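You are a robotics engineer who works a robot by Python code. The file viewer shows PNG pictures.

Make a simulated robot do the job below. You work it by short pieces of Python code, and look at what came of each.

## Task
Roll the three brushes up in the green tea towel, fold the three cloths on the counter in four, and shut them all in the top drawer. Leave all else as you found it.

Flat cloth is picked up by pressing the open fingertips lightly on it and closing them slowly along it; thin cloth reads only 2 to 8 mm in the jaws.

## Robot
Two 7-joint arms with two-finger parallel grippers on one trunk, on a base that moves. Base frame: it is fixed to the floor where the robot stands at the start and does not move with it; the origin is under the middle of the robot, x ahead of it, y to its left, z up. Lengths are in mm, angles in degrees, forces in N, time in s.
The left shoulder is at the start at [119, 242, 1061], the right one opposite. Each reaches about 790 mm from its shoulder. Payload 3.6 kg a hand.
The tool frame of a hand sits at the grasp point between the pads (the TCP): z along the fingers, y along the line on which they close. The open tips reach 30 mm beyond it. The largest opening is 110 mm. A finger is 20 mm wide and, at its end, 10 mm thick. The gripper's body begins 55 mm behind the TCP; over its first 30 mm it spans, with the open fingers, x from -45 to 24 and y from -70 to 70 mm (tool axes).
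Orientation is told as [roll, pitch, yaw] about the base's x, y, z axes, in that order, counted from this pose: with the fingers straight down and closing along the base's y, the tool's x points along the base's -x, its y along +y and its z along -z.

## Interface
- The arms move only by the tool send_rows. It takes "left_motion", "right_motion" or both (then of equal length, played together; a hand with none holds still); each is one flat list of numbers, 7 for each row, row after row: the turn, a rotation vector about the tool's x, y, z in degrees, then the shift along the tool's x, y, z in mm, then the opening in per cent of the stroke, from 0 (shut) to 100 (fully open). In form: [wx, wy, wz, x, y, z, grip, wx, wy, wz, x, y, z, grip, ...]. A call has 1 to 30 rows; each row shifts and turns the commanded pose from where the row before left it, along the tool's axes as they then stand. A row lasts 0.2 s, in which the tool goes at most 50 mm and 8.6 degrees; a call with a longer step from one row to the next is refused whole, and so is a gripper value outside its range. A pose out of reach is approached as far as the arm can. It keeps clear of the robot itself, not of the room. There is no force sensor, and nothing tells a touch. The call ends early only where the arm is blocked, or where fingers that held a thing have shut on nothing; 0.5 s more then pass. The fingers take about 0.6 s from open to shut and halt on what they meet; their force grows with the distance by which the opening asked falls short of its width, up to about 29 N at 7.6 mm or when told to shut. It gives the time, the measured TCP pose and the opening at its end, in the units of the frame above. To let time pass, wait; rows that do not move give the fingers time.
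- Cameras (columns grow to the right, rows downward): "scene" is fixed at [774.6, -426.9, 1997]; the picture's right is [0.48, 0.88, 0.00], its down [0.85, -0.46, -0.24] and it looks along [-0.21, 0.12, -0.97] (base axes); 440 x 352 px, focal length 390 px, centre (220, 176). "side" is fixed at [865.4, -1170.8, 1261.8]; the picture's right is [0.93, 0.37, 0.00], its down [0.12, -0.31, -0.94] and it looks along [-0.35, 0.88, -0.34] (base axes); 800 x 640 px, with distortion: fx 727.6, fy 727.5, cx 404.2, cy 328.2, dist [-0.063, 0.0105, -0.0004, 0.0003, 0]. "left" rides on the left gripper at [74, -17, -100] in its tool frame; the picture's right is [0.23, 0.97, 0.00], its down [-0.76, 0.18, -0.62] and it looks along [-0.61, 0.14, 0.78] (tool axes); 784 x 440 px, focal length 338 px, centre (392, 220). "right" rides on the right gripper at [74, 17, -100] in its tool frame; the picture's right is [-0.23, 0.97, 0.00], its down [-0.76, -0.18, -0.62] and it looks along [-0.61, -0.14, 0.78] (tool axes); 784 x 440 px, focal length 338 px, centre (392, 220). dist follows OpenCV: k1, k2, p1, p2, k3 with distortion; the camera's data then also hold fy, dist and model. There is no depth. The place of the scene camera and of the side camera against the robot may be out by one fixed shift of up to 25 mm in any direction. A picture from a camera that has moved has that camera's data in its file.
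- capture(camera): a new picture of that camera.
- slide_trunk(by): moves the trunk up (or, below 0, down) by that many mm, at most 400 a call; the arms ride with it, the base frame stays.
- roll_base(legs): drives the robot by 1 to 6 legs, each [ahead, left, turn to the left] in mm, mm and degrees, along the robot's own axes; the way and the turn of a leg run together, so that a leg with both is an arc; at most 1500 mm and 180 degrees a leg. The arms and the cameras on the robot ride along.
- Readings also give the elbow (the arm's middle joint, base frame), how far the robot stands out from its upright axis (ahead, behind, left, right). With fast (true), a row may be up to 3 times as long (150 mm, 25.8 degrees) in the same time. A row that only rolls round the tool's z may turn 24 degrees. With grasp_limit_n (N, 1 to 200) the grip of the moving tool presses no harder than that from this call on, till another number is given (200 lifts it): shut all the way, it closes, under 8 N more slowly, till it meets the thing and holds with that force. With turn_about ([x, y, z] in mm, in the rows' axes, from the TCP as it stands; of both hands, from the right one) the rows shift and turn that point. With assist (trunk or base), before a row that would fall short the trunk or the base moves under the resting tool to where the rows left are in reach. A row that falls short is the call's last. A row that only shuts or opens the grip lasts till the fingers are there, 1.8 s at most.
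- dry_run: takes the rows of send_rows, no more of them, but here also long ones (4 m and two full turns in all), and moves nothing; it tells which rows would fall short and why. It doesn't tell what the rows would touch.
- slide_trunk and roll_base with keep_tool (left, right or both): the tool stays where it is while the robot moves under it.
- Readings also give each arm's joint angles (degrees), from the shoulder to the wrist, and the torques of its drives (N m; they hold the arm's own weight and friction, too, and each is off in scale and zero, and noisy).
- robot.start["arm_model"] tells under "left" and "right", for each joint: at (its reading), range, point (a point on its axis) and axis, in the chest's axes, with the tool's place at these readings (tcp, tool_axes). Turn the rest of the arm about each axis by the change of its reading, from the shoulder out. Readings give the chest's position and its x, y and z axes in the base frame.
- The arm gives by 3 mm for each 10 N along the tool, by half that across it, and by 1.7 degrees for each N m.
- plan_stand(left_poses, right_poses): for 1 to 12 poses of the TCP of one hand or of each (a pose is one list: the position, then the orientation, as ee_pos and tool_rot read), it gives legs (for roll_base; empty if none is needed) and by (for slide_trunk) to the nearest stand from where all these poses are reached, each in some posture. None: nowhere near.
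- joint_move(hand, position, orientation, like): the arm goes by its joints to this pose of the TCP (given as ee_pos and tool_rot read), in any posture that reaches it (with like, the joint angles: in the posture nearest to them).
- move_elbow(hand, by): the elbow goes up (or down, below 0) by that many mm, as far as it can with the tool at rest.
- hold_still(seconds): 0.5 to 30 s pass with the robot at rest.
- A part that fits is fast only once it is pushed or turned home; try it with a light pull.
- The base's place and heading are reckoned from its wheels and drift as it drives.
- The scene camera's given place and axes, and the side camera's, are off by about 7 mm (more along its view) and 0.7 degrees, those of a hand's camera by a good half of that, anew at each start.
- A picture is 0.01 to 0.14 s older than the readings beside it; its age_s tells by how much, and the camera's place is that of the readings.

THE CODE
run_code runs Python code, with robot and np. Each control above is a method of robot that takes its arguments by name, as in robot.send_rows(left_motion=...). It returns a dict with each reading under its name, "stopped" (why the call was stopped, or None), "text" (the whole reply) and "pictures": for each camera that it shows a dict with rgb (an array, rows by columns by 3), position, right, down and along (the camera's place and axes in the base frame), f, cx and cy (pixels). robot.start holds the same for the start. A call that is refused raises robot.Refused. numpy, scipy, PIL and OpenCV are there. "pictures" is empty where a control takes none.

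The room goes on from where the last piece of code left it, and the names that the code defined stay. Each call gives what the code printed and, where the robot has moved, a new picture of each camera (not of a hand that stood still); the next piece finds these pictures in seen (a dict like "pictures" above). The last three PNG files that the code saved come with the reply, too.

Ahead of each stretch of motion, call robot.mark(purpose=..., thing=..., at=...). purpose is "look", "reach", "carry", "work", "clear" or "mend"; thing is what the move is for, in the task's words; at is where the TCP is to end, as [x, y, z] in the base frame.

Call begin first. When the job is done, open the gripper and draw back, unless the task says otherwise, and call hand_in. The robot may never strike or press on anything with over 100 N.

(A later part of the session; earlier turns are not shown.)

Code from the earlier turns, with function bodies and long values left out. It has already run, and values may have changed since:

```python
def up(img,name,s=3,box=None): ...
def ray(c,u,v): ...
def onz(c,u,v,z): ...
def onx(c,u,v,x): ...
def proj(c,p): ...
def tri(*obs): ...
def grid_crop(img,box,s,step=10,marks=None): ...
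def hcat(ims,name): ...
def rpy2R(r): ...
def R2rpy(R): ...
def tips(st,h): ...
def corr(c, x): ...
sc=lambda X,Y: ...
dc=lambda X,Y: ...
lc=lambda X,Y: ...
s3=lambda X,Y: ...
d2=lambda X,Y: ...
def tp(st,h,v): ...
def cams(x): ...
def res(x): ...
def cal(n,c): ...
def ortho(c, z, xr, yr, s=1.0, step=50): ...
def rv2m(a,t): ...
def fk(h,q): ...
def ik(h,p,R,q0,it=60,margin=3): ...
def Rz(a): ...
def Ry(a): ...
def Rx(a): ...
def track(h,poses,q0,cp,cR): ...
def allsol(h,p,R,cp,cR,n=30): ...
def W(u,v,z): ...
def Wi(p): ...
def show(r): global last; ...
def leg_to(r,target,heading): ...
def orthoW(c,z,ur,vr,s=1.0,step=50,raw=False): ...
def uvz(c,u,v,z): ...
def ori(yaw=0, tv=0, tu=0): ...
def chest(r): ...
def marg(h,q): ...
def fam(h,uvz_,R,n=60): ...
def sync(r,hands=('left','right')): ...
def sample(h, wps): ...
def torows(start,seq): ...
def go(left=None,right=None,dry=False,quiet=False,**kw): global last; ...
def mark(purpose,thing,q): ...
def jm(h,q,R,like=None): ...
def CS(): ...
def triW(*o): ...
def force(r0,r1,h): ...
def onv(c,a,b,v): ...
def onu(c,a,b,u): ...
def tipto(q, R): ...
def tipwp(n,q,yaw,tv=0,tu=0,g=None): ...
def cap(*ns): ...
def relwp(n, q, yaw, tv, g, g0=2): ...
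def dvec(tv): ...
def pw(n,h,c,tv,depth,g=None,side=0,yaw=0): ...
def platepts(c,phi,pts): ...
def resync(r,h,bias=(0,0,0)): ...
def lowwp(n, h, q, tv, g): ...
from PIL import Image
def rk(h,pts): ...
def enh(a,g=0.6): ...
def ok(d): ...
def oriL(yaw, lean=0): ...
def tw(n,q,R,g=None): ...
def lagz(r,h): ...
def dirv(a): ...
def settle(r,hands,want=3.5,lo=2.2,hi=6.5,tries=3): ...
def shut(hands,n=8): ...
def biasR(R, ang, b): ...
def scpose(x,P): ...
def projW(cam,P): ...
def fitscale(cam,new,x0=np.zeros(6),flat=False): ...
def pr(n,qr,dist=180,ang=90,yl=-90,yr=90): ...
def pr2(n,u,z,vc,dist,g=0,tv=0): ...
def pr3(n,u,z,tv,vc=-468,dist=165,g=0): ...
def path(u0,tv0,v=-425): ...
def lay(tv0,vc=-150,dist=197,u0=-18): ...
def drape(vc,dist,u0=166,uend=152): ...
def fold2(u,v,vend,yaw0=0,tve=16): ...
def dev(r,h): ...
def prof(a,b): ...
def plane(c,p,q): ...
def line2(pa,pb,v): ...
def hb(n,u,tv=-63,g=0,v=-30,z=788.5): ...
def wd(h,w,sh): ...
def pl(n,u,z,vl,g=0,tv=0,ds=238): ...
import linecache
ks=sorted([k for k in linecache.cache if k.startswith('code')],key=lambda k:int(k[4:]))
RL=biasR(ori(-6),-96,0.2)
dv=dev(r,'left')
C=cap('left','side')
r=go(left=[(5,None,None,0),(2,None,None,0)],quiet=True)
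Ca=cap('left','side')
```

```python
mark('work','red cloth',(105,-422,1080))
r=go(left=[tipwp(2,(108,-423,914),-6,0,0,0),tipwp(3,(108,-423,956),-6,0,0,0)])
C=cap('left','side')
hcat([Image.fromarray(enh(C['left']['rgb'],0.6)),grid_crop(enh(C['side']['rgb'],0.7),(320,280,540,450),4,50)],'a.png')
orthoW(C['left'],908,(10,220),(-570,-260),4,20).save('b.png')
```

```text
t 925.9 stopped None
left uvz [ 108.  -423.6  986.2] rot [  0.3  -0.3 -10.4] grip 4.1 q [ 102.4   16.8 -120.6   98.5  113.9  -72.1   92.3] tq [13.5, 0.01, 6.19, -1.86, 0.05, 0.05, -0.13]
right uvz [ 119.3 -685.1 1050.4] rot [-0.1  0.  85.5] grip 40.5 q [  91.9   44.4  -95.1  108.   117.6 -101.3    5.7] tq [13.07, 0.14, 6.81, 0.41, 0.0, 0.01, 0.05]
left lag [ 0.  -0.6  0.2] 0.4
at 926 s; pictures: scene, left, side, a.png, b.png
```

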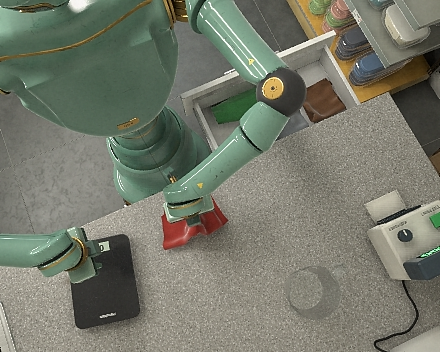

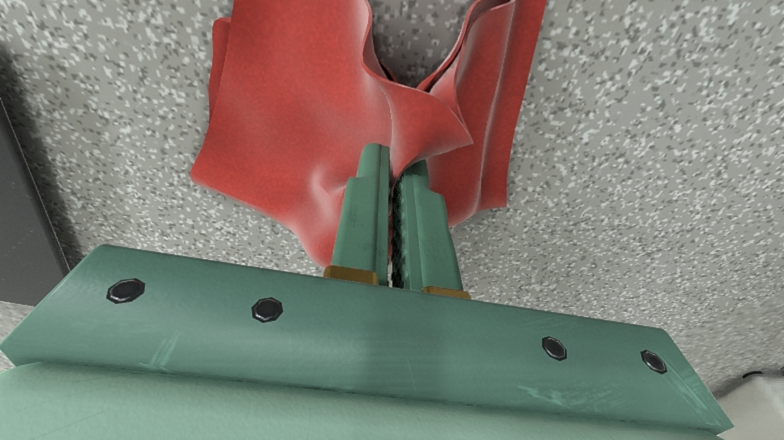

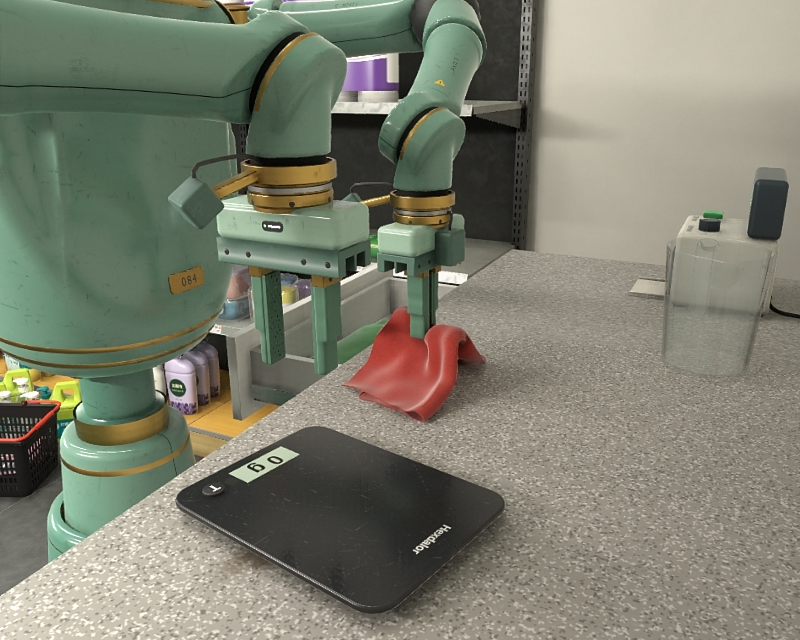

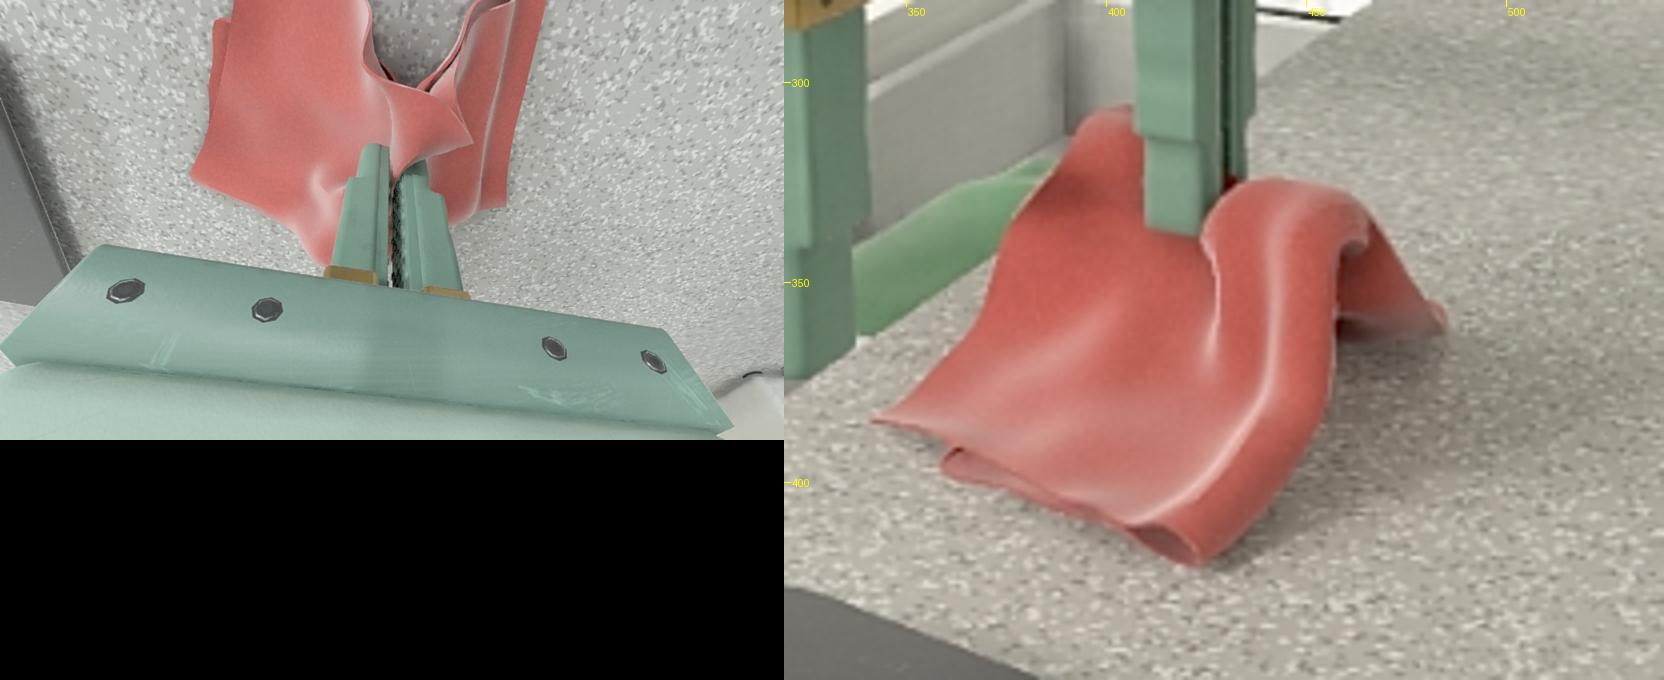

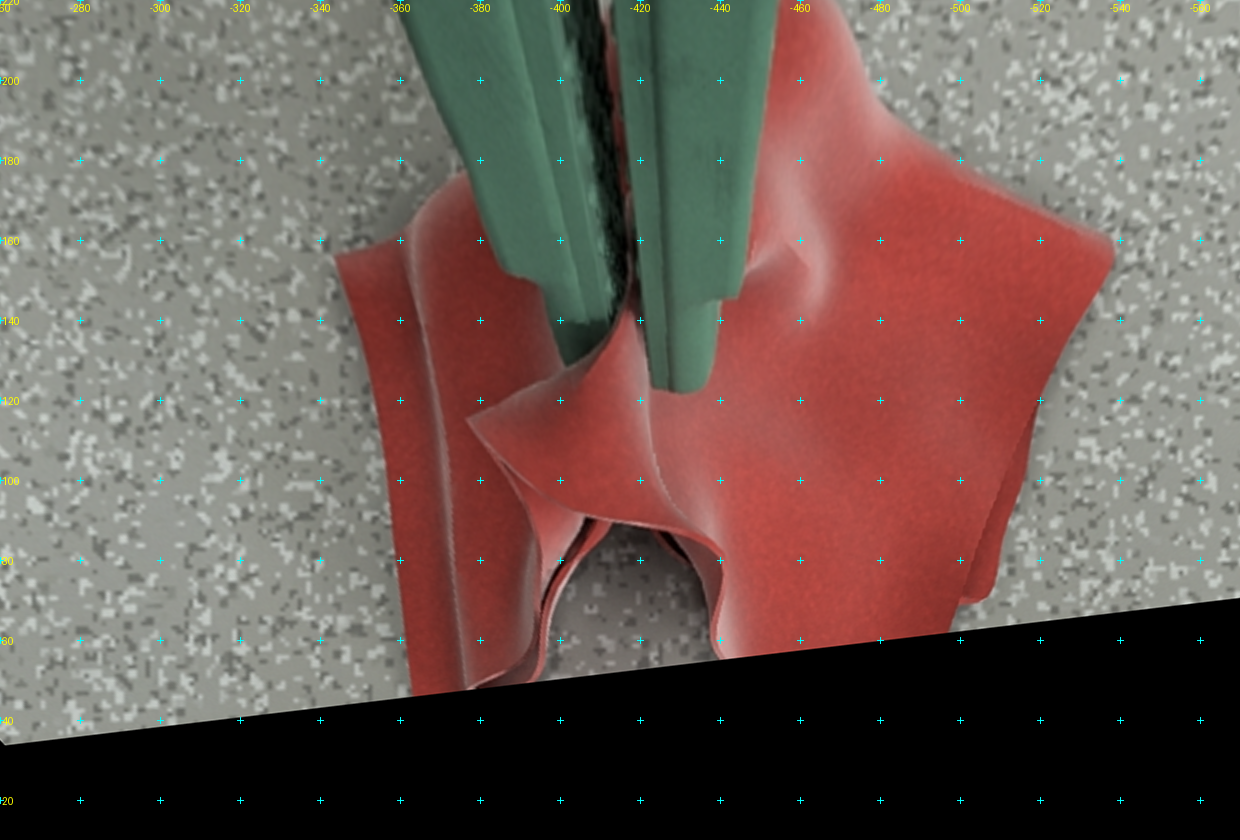

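```python
r=go(left=[tipwp(4,(107,-423,996),-6,0,0,0)])
C=cap('left','side')
hcat([Image.fromarray(enh(C['left']['rgb'],0.6)),grid_crop(enh(C['side']['rgb'],0.7),(320,260,540,440),4,50)],'a.png')
grid_crop(enh(C['left']['rgb'],0.6),(280,0,540,295),3.5,20).save('b.png')
```

```text
t 927.0 stopped None
left uvz [ 106.5 -423.8 1025.8] rot [  0.2  -0.3 -10.4] grip 4.1 q [ 107.3   18.  -118.9  101.   119.2  -75.2   92.7] tq [14.3, 0.98, 6.02, -1.56, 0.04, -0.06, -0.07]
right uvz [ 119.2 -685.1 1050.3] rot [-0.1  0.  85.5] grip 40.5 q [  91.8   44.3  -95.1  107.9  117.6 -101.3    5.7] tq [13.42, 0.57, 7.02, 0.36, 0.02, 0.02, 0.03]
left lag [-0.5 -0.8 -0.2] 0.4
at 927 s; pictures: scene, left, side, a.png, b.png
```

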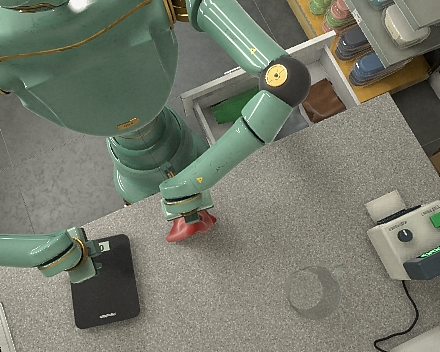

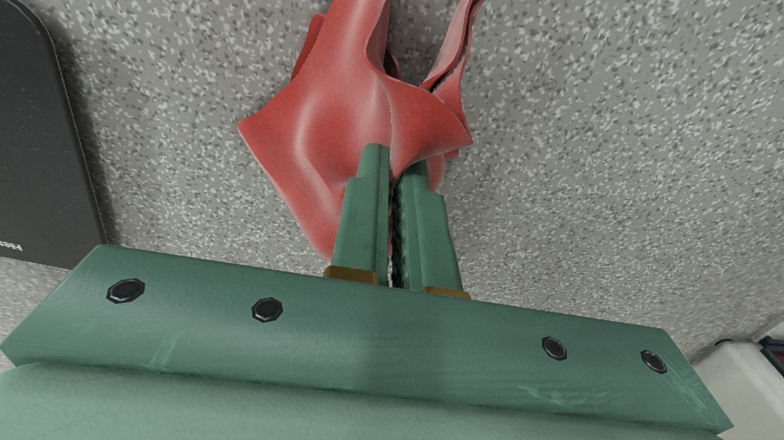

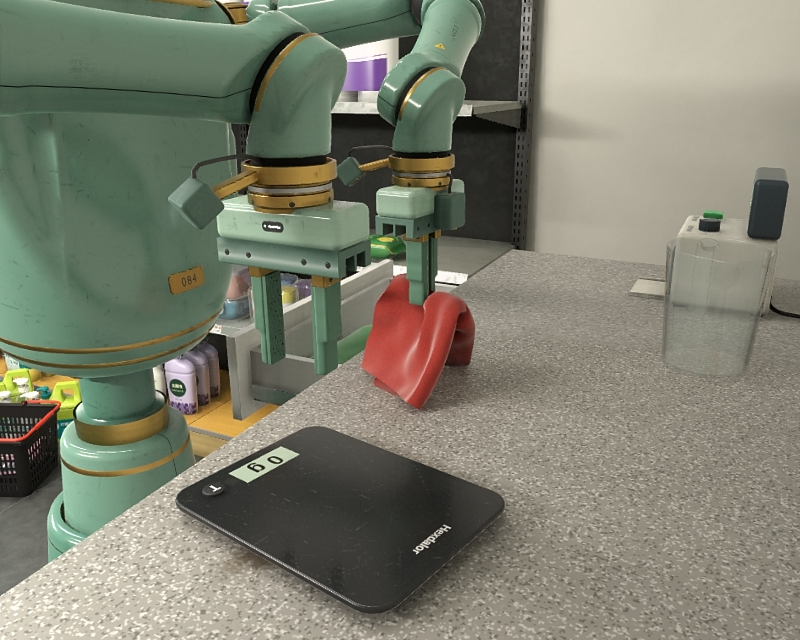

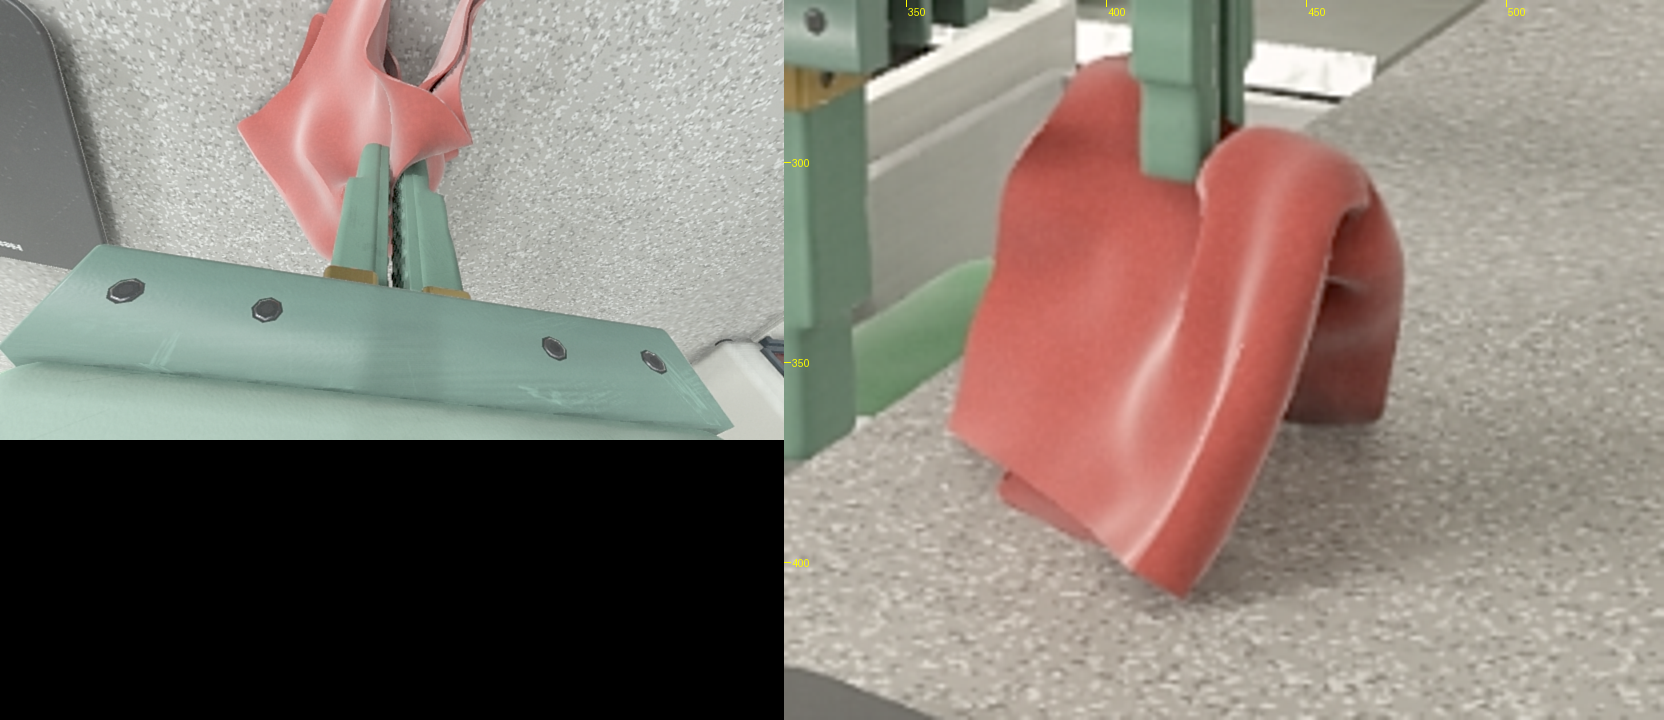

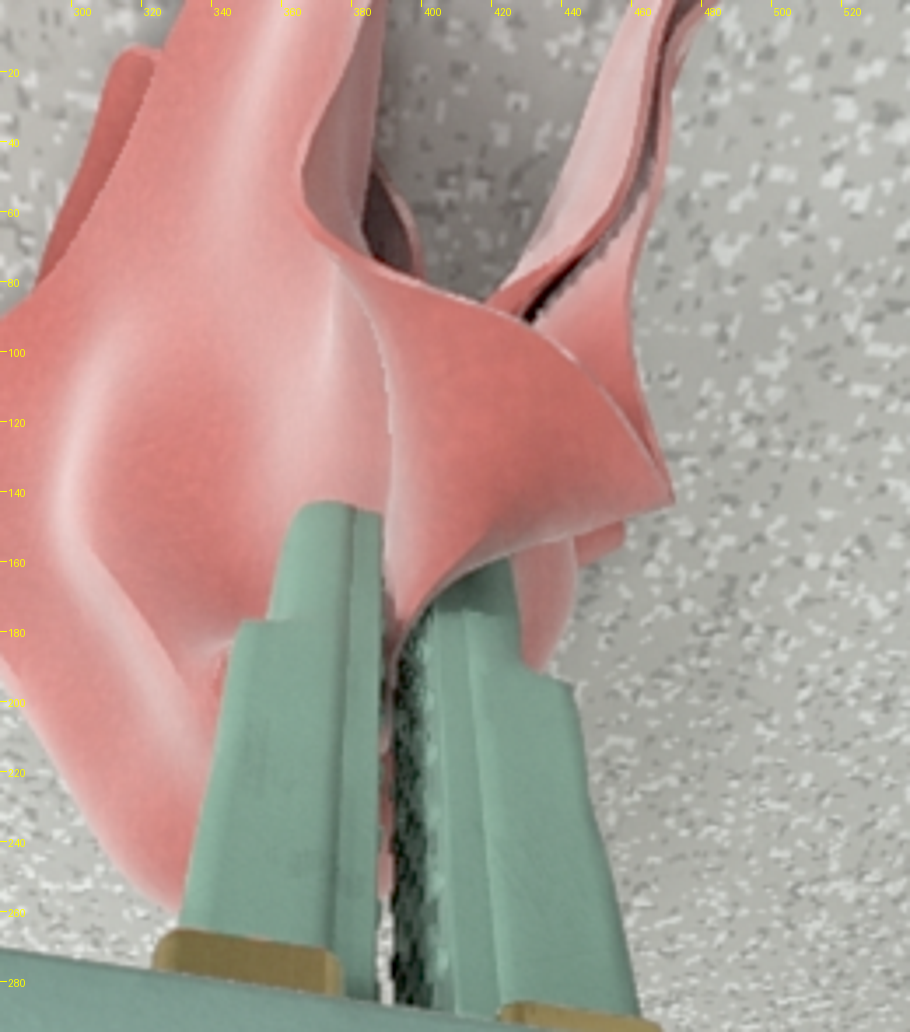

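```python
r=go(left=[tipwp(5,(104,-423,1052),-2,0,0,0)])
C=cap('left','side')
hcat([Image.fromarray(enh(C['left']['rgb'],0.6)),grid_crop(enh(C['side']['rgb'],0.7),(320,220,540,420),4,50)],'a.png')
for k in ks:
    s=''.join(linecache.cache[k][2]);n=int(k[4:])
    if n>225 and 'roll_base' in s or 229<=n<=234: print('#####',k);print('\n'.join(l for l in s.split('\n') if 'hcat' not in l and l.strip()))
print(r['text'][:1500])
```

```text
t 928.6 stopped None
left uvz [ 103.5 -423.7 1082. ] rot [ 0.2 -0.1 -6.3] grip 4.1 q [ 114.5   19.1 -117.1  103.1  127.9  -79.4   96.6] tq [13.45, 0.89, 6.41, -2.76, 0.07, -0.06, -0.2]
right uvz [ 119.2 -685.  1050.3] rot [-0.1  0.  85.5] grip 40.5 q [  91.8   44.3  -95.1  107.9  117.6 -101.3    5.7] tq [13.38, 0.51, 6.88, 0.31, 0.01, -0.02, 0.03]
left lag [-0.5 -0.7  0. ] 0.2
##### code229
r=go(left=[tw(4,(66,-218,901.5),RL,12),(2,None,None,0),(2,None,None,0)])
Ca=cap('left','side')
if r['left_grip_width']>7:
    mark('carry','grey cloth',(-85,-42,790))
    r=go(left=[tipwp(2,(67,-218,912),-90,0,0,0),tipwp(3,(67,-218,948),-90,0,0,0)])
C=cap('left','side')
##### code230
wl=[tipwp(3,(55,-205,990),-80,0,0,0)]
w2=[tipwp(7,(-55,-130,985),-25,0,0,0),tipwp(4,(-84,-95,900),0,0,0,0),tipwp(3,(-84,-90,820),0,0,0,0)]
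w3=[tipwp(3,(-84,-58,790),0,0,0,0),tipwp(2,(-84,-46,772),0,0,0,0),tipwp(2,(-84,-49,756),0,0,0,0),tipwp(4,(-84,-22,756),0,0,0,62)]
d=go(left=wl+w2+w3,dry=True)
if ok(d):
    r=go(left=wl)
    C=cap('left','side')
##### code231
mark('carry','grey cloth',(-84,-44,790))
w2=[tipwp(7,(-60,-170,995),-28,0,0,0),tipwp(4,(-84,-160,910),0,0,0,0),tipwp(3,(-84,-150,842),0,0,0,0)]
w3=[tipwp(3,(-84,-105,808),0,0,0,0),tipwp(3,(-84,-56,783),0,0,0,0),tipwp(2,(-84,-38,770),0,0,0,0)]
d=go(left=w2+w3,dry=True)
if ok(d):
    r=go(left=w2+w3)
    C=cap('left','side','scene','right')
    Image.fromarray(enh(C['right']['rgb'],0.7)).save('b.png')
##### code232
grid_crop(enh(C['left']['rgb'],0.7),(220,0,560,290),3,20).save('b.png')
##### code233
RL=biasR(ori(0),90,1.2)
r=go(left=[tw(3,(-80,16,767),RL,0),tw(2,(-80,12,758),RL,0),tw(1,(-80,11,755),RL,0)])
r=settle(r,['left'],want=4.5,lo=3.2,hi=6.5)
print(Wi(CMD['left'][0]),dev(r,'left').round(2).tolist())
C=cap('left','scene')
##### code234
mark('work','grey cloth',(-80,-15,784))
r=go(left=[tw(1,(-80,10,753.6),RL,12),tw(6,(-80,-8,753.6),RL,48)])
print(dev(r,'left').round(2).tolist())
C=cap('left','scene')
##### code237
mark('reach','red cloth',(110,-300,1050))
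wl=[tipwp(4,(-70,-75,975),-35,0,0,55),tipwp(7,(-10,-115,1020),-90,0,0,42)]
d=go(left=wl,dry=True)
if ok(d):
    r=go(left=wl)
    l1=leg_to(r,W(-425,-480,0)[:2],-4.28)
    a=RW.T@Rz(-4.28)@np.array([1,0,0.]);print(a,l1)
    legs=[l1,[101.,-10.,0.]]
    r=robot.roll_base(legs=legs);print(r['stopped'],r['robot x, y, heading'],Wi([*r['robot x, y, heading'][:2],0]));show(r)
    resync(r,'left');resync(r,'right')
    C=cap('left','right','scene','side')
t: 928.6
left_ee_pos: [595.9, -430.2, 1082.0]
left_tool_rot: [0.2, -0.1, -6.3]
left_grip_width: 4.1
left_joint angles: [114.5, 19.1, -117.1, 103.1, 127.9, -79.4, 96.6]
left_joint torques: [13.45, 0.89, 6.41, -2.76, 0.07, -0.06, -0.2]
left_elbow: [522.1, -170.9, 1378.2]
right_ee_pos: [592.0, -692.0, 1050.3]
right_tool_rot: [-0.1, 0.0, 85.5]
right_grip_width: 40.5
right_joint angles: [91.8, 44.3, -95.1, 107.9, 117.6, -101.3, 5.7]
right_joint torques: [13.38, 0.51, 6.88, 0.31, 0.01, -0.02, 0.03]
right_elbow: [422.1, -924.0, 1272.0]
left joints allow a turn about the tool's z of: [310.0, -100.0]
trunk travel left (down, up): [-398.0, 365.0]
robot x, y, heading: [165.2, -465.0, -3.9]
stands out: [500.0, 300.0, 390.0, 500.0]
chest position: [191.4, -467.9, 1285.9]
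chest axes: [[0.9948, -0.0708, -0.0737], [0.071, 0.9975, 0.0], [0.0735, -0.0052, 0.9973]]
at 930 s; pictures: scene, left, side, a.png
```

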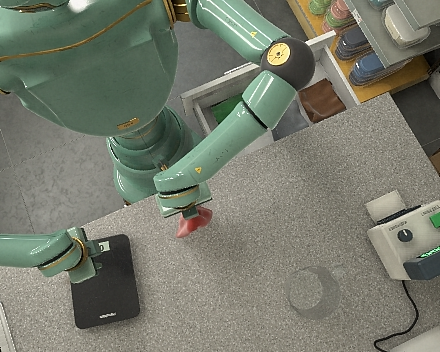

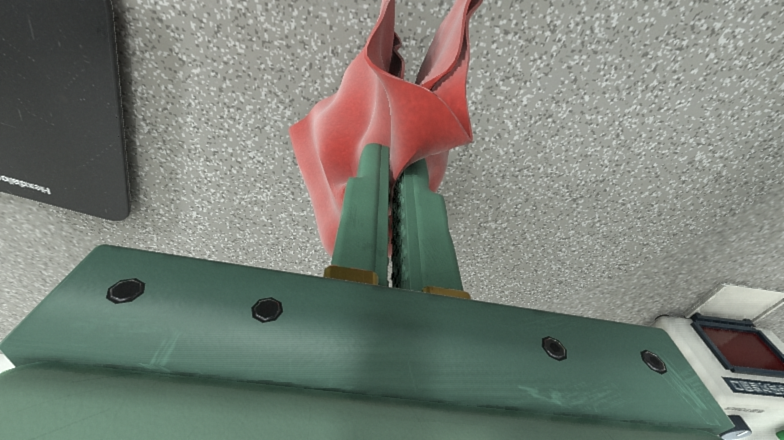

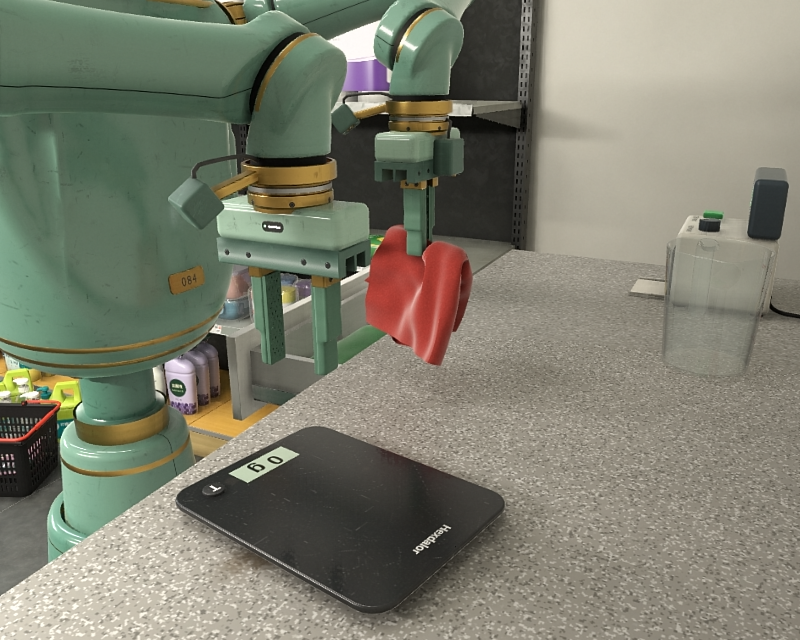

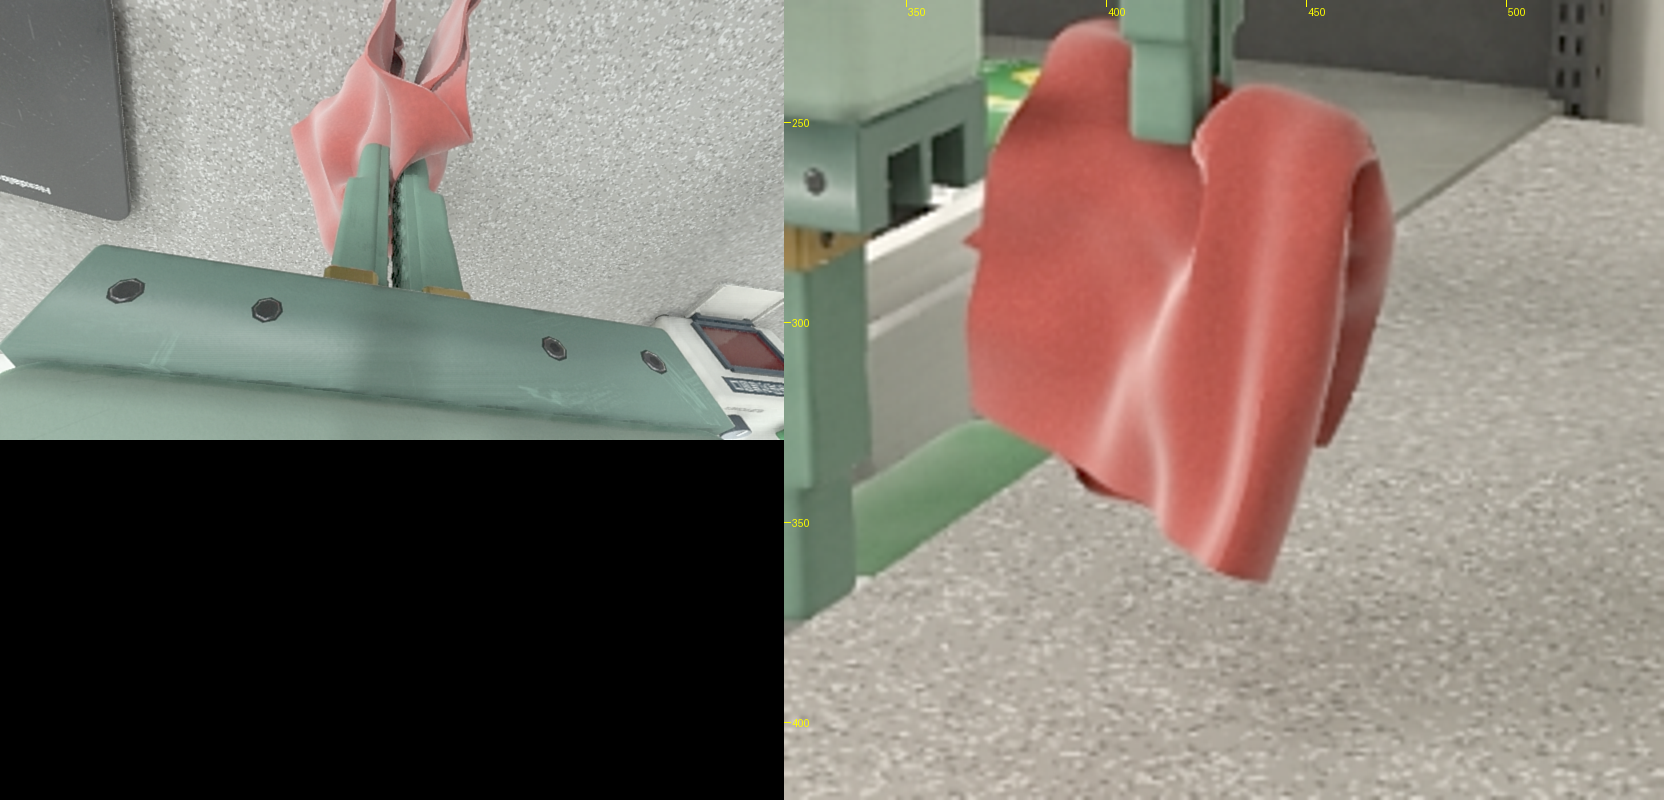

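```python
mark('carry','red cloth',(-84,-150,798))
rr=dict(r);x0,y0,h0=r['robot x, y, heading']
p1=W(-425,-480,0)[:2];l1=leg_to(r,p1,-4.28)
rr['robot x, y, heading']=[p1[0],p1[1],-4.28];l2=leg_to(rr,W(-455,-316,0)[:2],-4.28)
print(l1,l2)
r=robot.roll_base(legs=[l1,l2]);print(r['stopped'],r['robot x, y, heading'],Wi([*r['robot x, y, heading'][:2],0]));show(r)
resync(r,'left');resync(r,'right')
C=cap('left','right','scene','side')
hcat([Image.fromarray(enh(C['left']['rgb'],0.6)),orthoW(C['scene'],760,(-300,60),(-360,220),1.6)],'a.png')
```

```text
[-101.5694869386193, 10.83998692686784, -0.38000000000000034] [-29.99999999999999, 163.99999999999997, 0.0]
None [46.8, -279.0, -4.5] [-455.3 -313.9    0. ]
t 932.2 stopped None
left uvz [ -27.3 -253.8 1081.4] rot [ 0.3 -0.1 -6.7] grip 4.1 q [ 114.5   19.  -117.1  102.9  127.9  -79.4   96.5] tq [14.1, 1.12, 6.37, -2.93, 0.1, -0.13, -0.09]
right uvz [ -13.4 -514.9 1049.7] rot [-0.1 -0.1 85.1] grip 40.5 q [  91.9   44.4  -95.1  107.9  117.6 -101.3    5.7] tq [13.04, 0.61, 7.29, 0.04, 0.08, 0.15, -0.04]
at 934 s; pictures: scene, right, left, side, a.png
```

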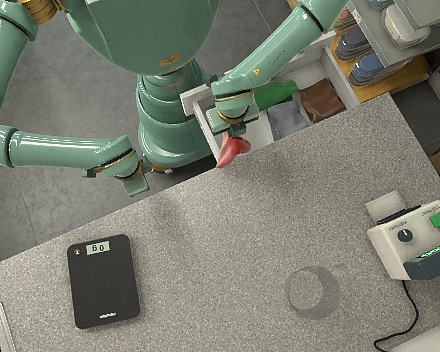

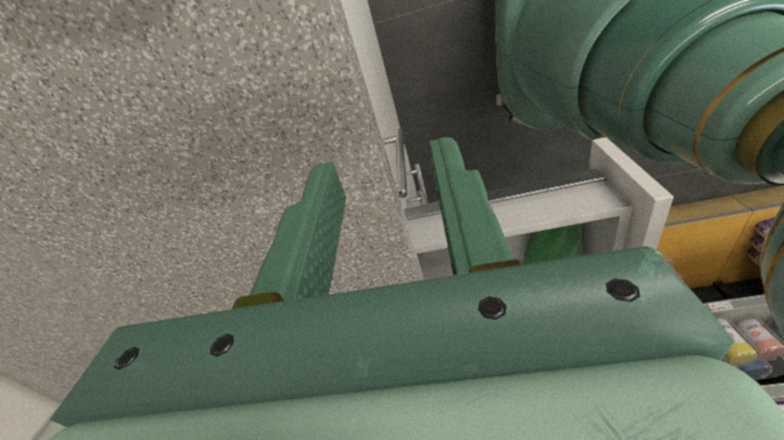

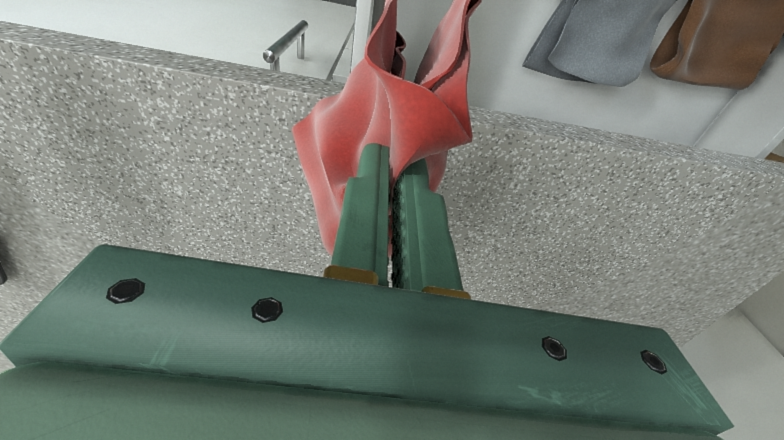

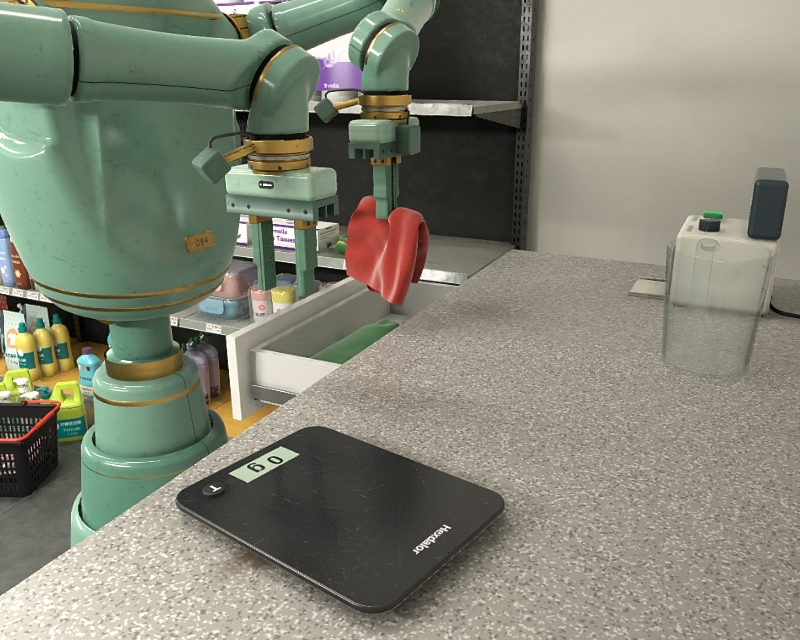

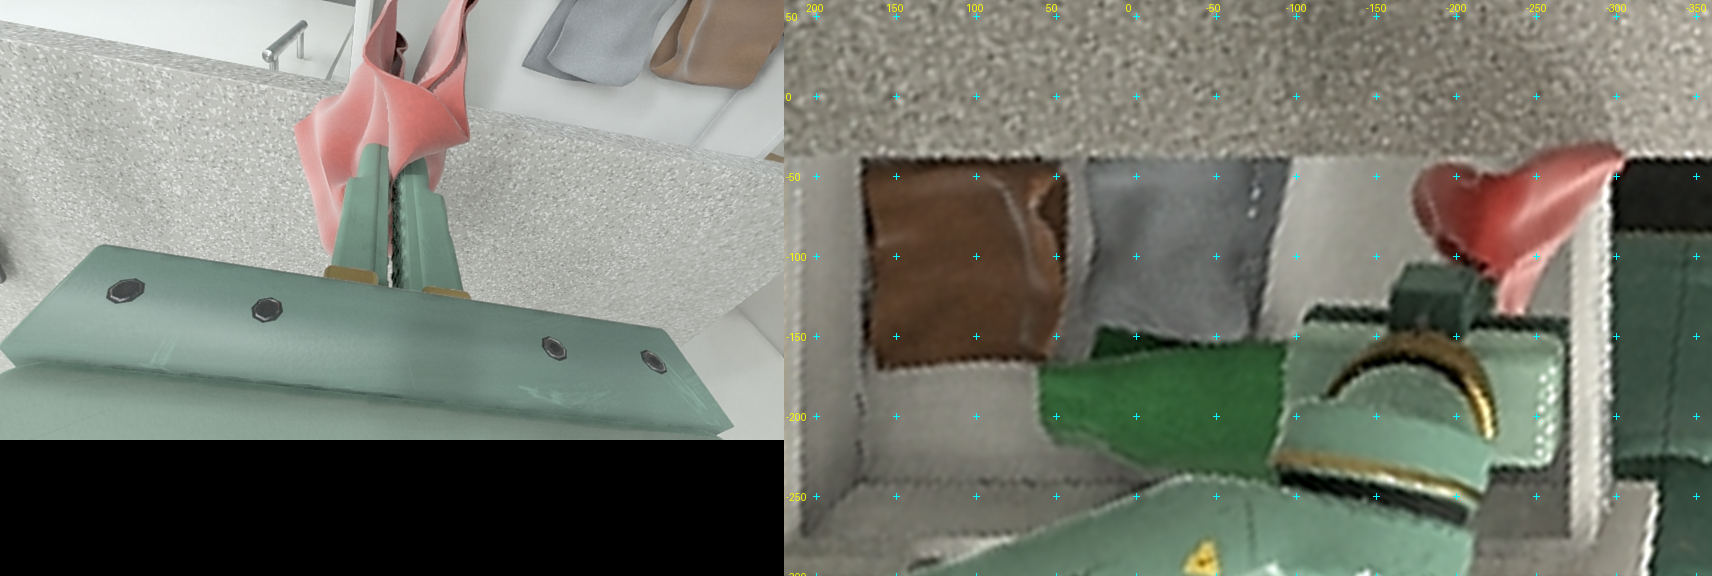

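```python
hcat([orthoW(C['left'],757,(-130,80),(-380,80),2,20),orthoW(C['left'],830,(-130,80),(-380,-200),2,20)],'a.png')
hcat([orthoW(C['right'],830,(-300,60),(-400,-200),2,20)],'b.png')
U0=-80
wa=[tipwp(5,(U0,-322,1030),0,0,-3,0),tipwp(4,(U0,-345,935),0,0,-8,0),tipwp(2,(U0,-335,895),0,0,-10,0)]
wb=[tipwp(3,(U0,-270,880),0,0,-14,0),tipwp(3,(U0,-220,845),0,0,-15,0),tipwp(3,(U0,-185,805),0,0,-15,0),tipwp(3,(U0,-165,780),0,0,-15,0),tipwp(2,(U0,-150,768),0,0,-15,0),tipwp(3,(U0,-122,768),0,0,-15,26)]
d=go(left=wa+wb,dry=True)
```

```text
left rows 28 max turn 1.3 max step 27.9
every row is in reach
at 934 s; pictures: scene, side, a.png, b.png
```

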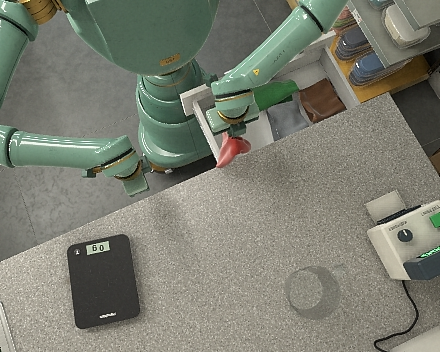

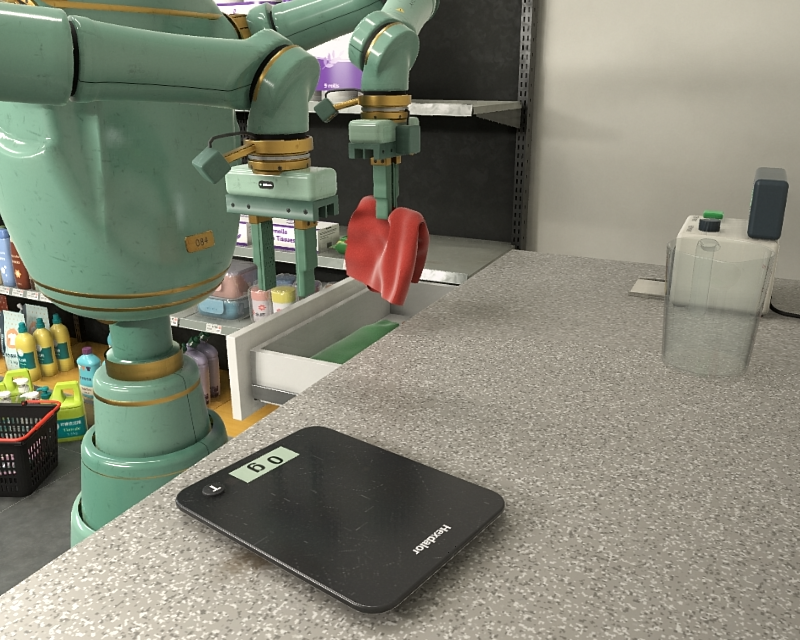

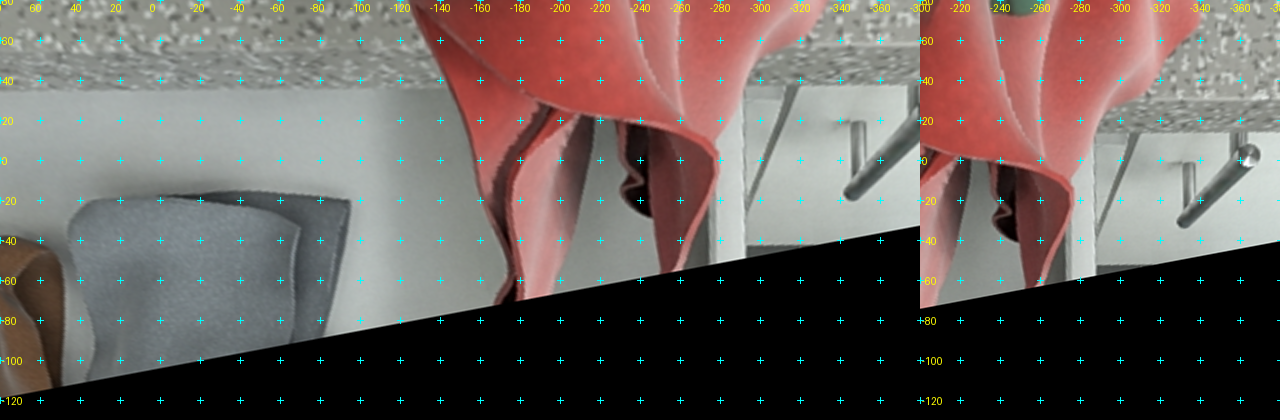

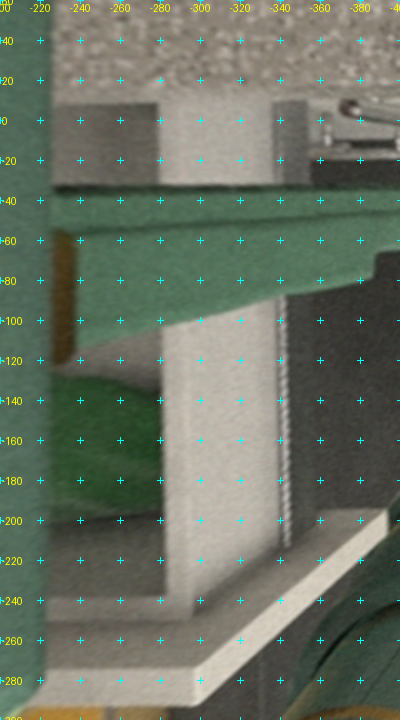

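```python
U0=-81
wa=[tipwp(5,(U0,-325,1035),0,0,-3,0),tipwp(4,(U0,-345,935),0,0,-8,0),tipwp(2,(U0,-333,888),0,0,-10,0)]
wb=[tipwp(3,(U0,-275,872),0,0,-14,0),tipwp(3,(U0,-225,845),0,0,-15,0)]
r=go(left=wa+wb)
C=cap('left','right','scene','side')
hcat([Image.fromarray(enh(C['left']['rgb'],0.6)),Image.fromarray(enh(C['right']['rgb'],0.7))],'a.png')
hcat([grid_crop(enh(C['side']['rgb'],0.7),(220,260,440,440),4,50),orthoW(C['scene'],800,(-300,20),(-400,0),2)],'b.png')
```

```text
t 938.1 stopped None
left uvz [ -81.5 -215.6  873.7] rot [-15.1   0.1  -4.2] grip 4.1 q [  85.5   30.9 -123.8  106.    84.4  -48.1   94.9] tq [12.58, 0.17, 5.32, 0.53, 0.19, 0.14, -0.09]
right uvz [ -13.6 -512.9 1050.2] rot [-0.1  0.  85.1] grip 40.5 q [  91.8   44.4  -95.1  107.9  117.6 -101.3    5.7] tq [13.39, 0.05, 6.94, 0.43, 0.0, -0.01, 0.04]
left lag [-0.5  1.6 -0.3] 0.2
at 938 s; pictures: scene, left, side, a.png, b.png
```

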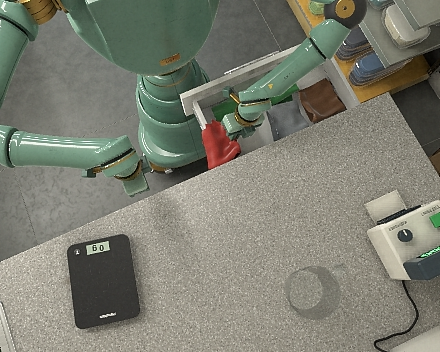

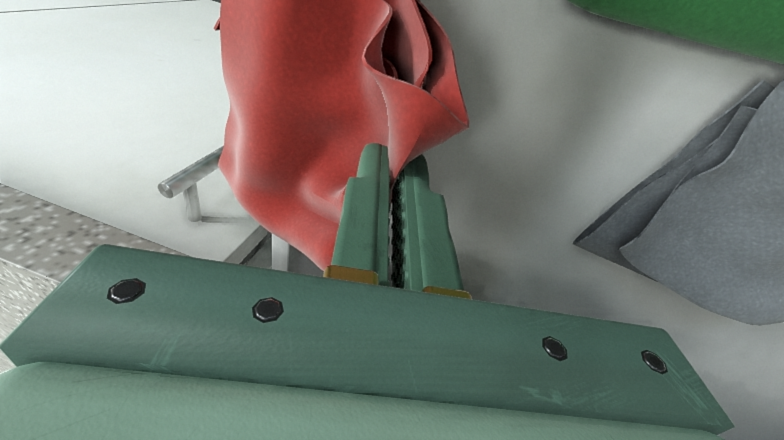

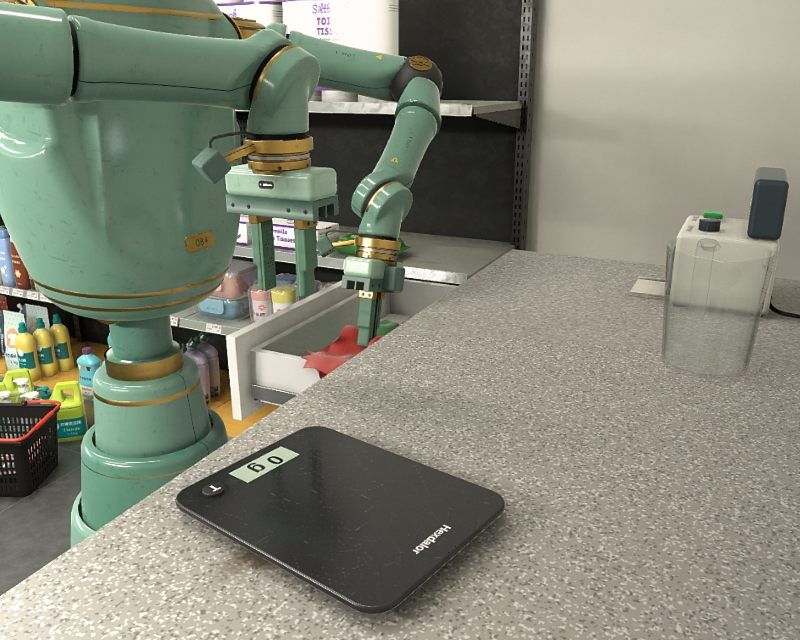

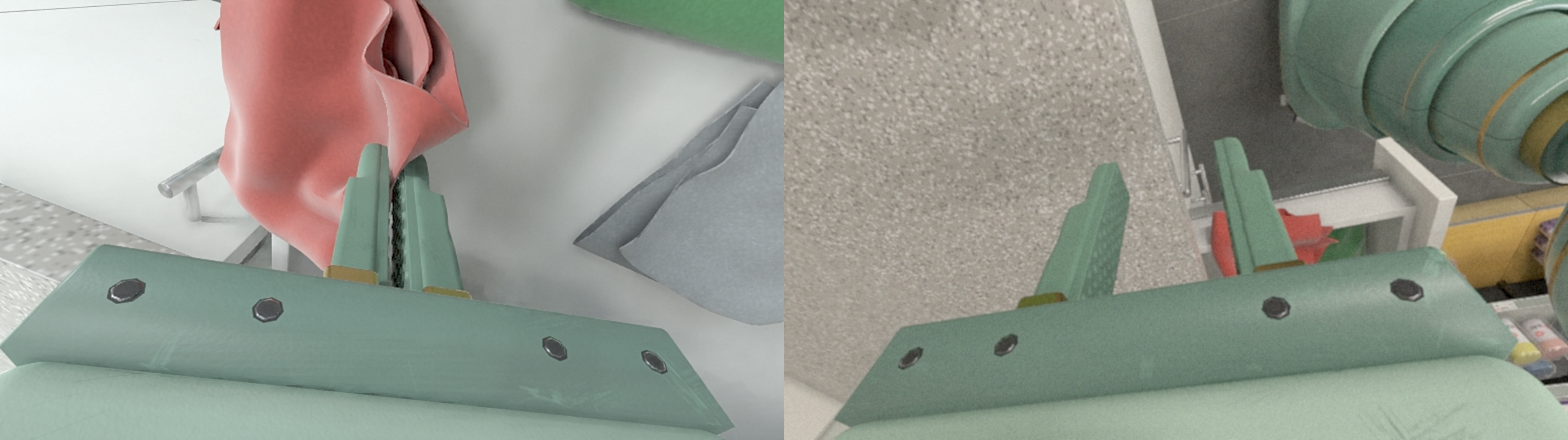

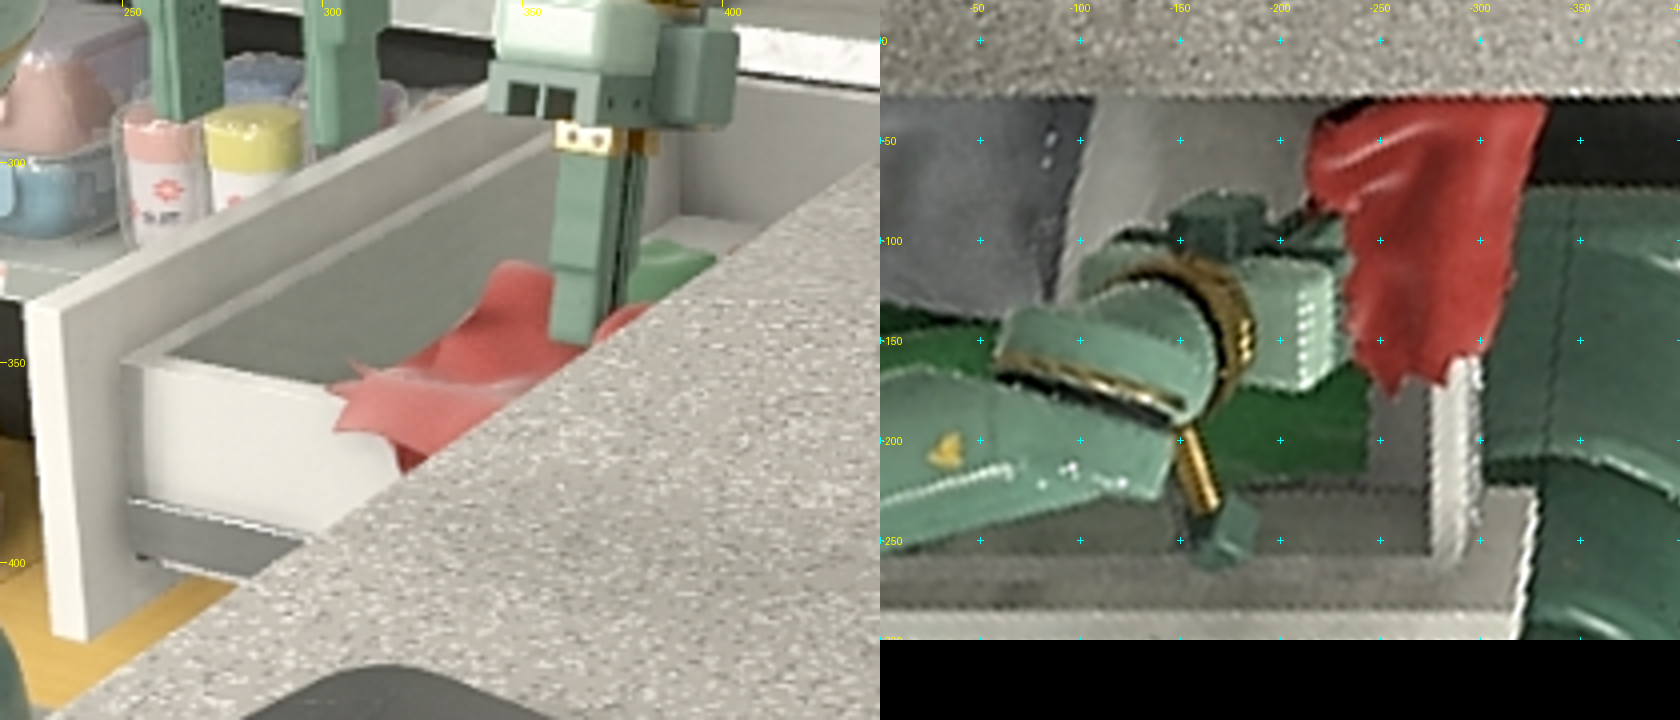

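```python
wb=[tipwp(3,(-76,-192,812),0,0,-15,0),tipwp(3,(-73,-168,784),0,0,-15,0),tipwp(2,(-73,-152,770),0,0,-15,0)]
r=go(left=wb)
C=cap('left','right','scene','side')
hcat([Image.fromarray(enh(C['left']['rgb'],0.6)),orthoW(C['scene'],762,(-260,20),(-340,-40),2.2)],'a.png')
orthoW(C['left'],762,(-170,40),(-320,-60),4,20).save('b.png')
```

```text
t 940.1 stopped None
left uvz [ -73.5 -142.1  799.1] rot [-15.1   0.2  -4.2] grip 4.1 q [  74.5   37.8 -122.4   94.3   84.5  -40.6   74.7] tq [12.08, 0.76, 4.68, 0.83, 0.03, 0.09, -0.04]
right uvz [ -13.6 -512.9 1050.2] rot [-0.1  0.  85.1] grip 40.5 q [  91.9   44.4  -95.1  108.   117.6 -101.3    5.7] tq [13.14, 0.28, 6.75, 0.13, 0.05, 0.02, 0.03]
left lag [-0.5  2.2  0.1] 0.2
at 940 s; pictures: scene, left, side, a.png, b.png
```

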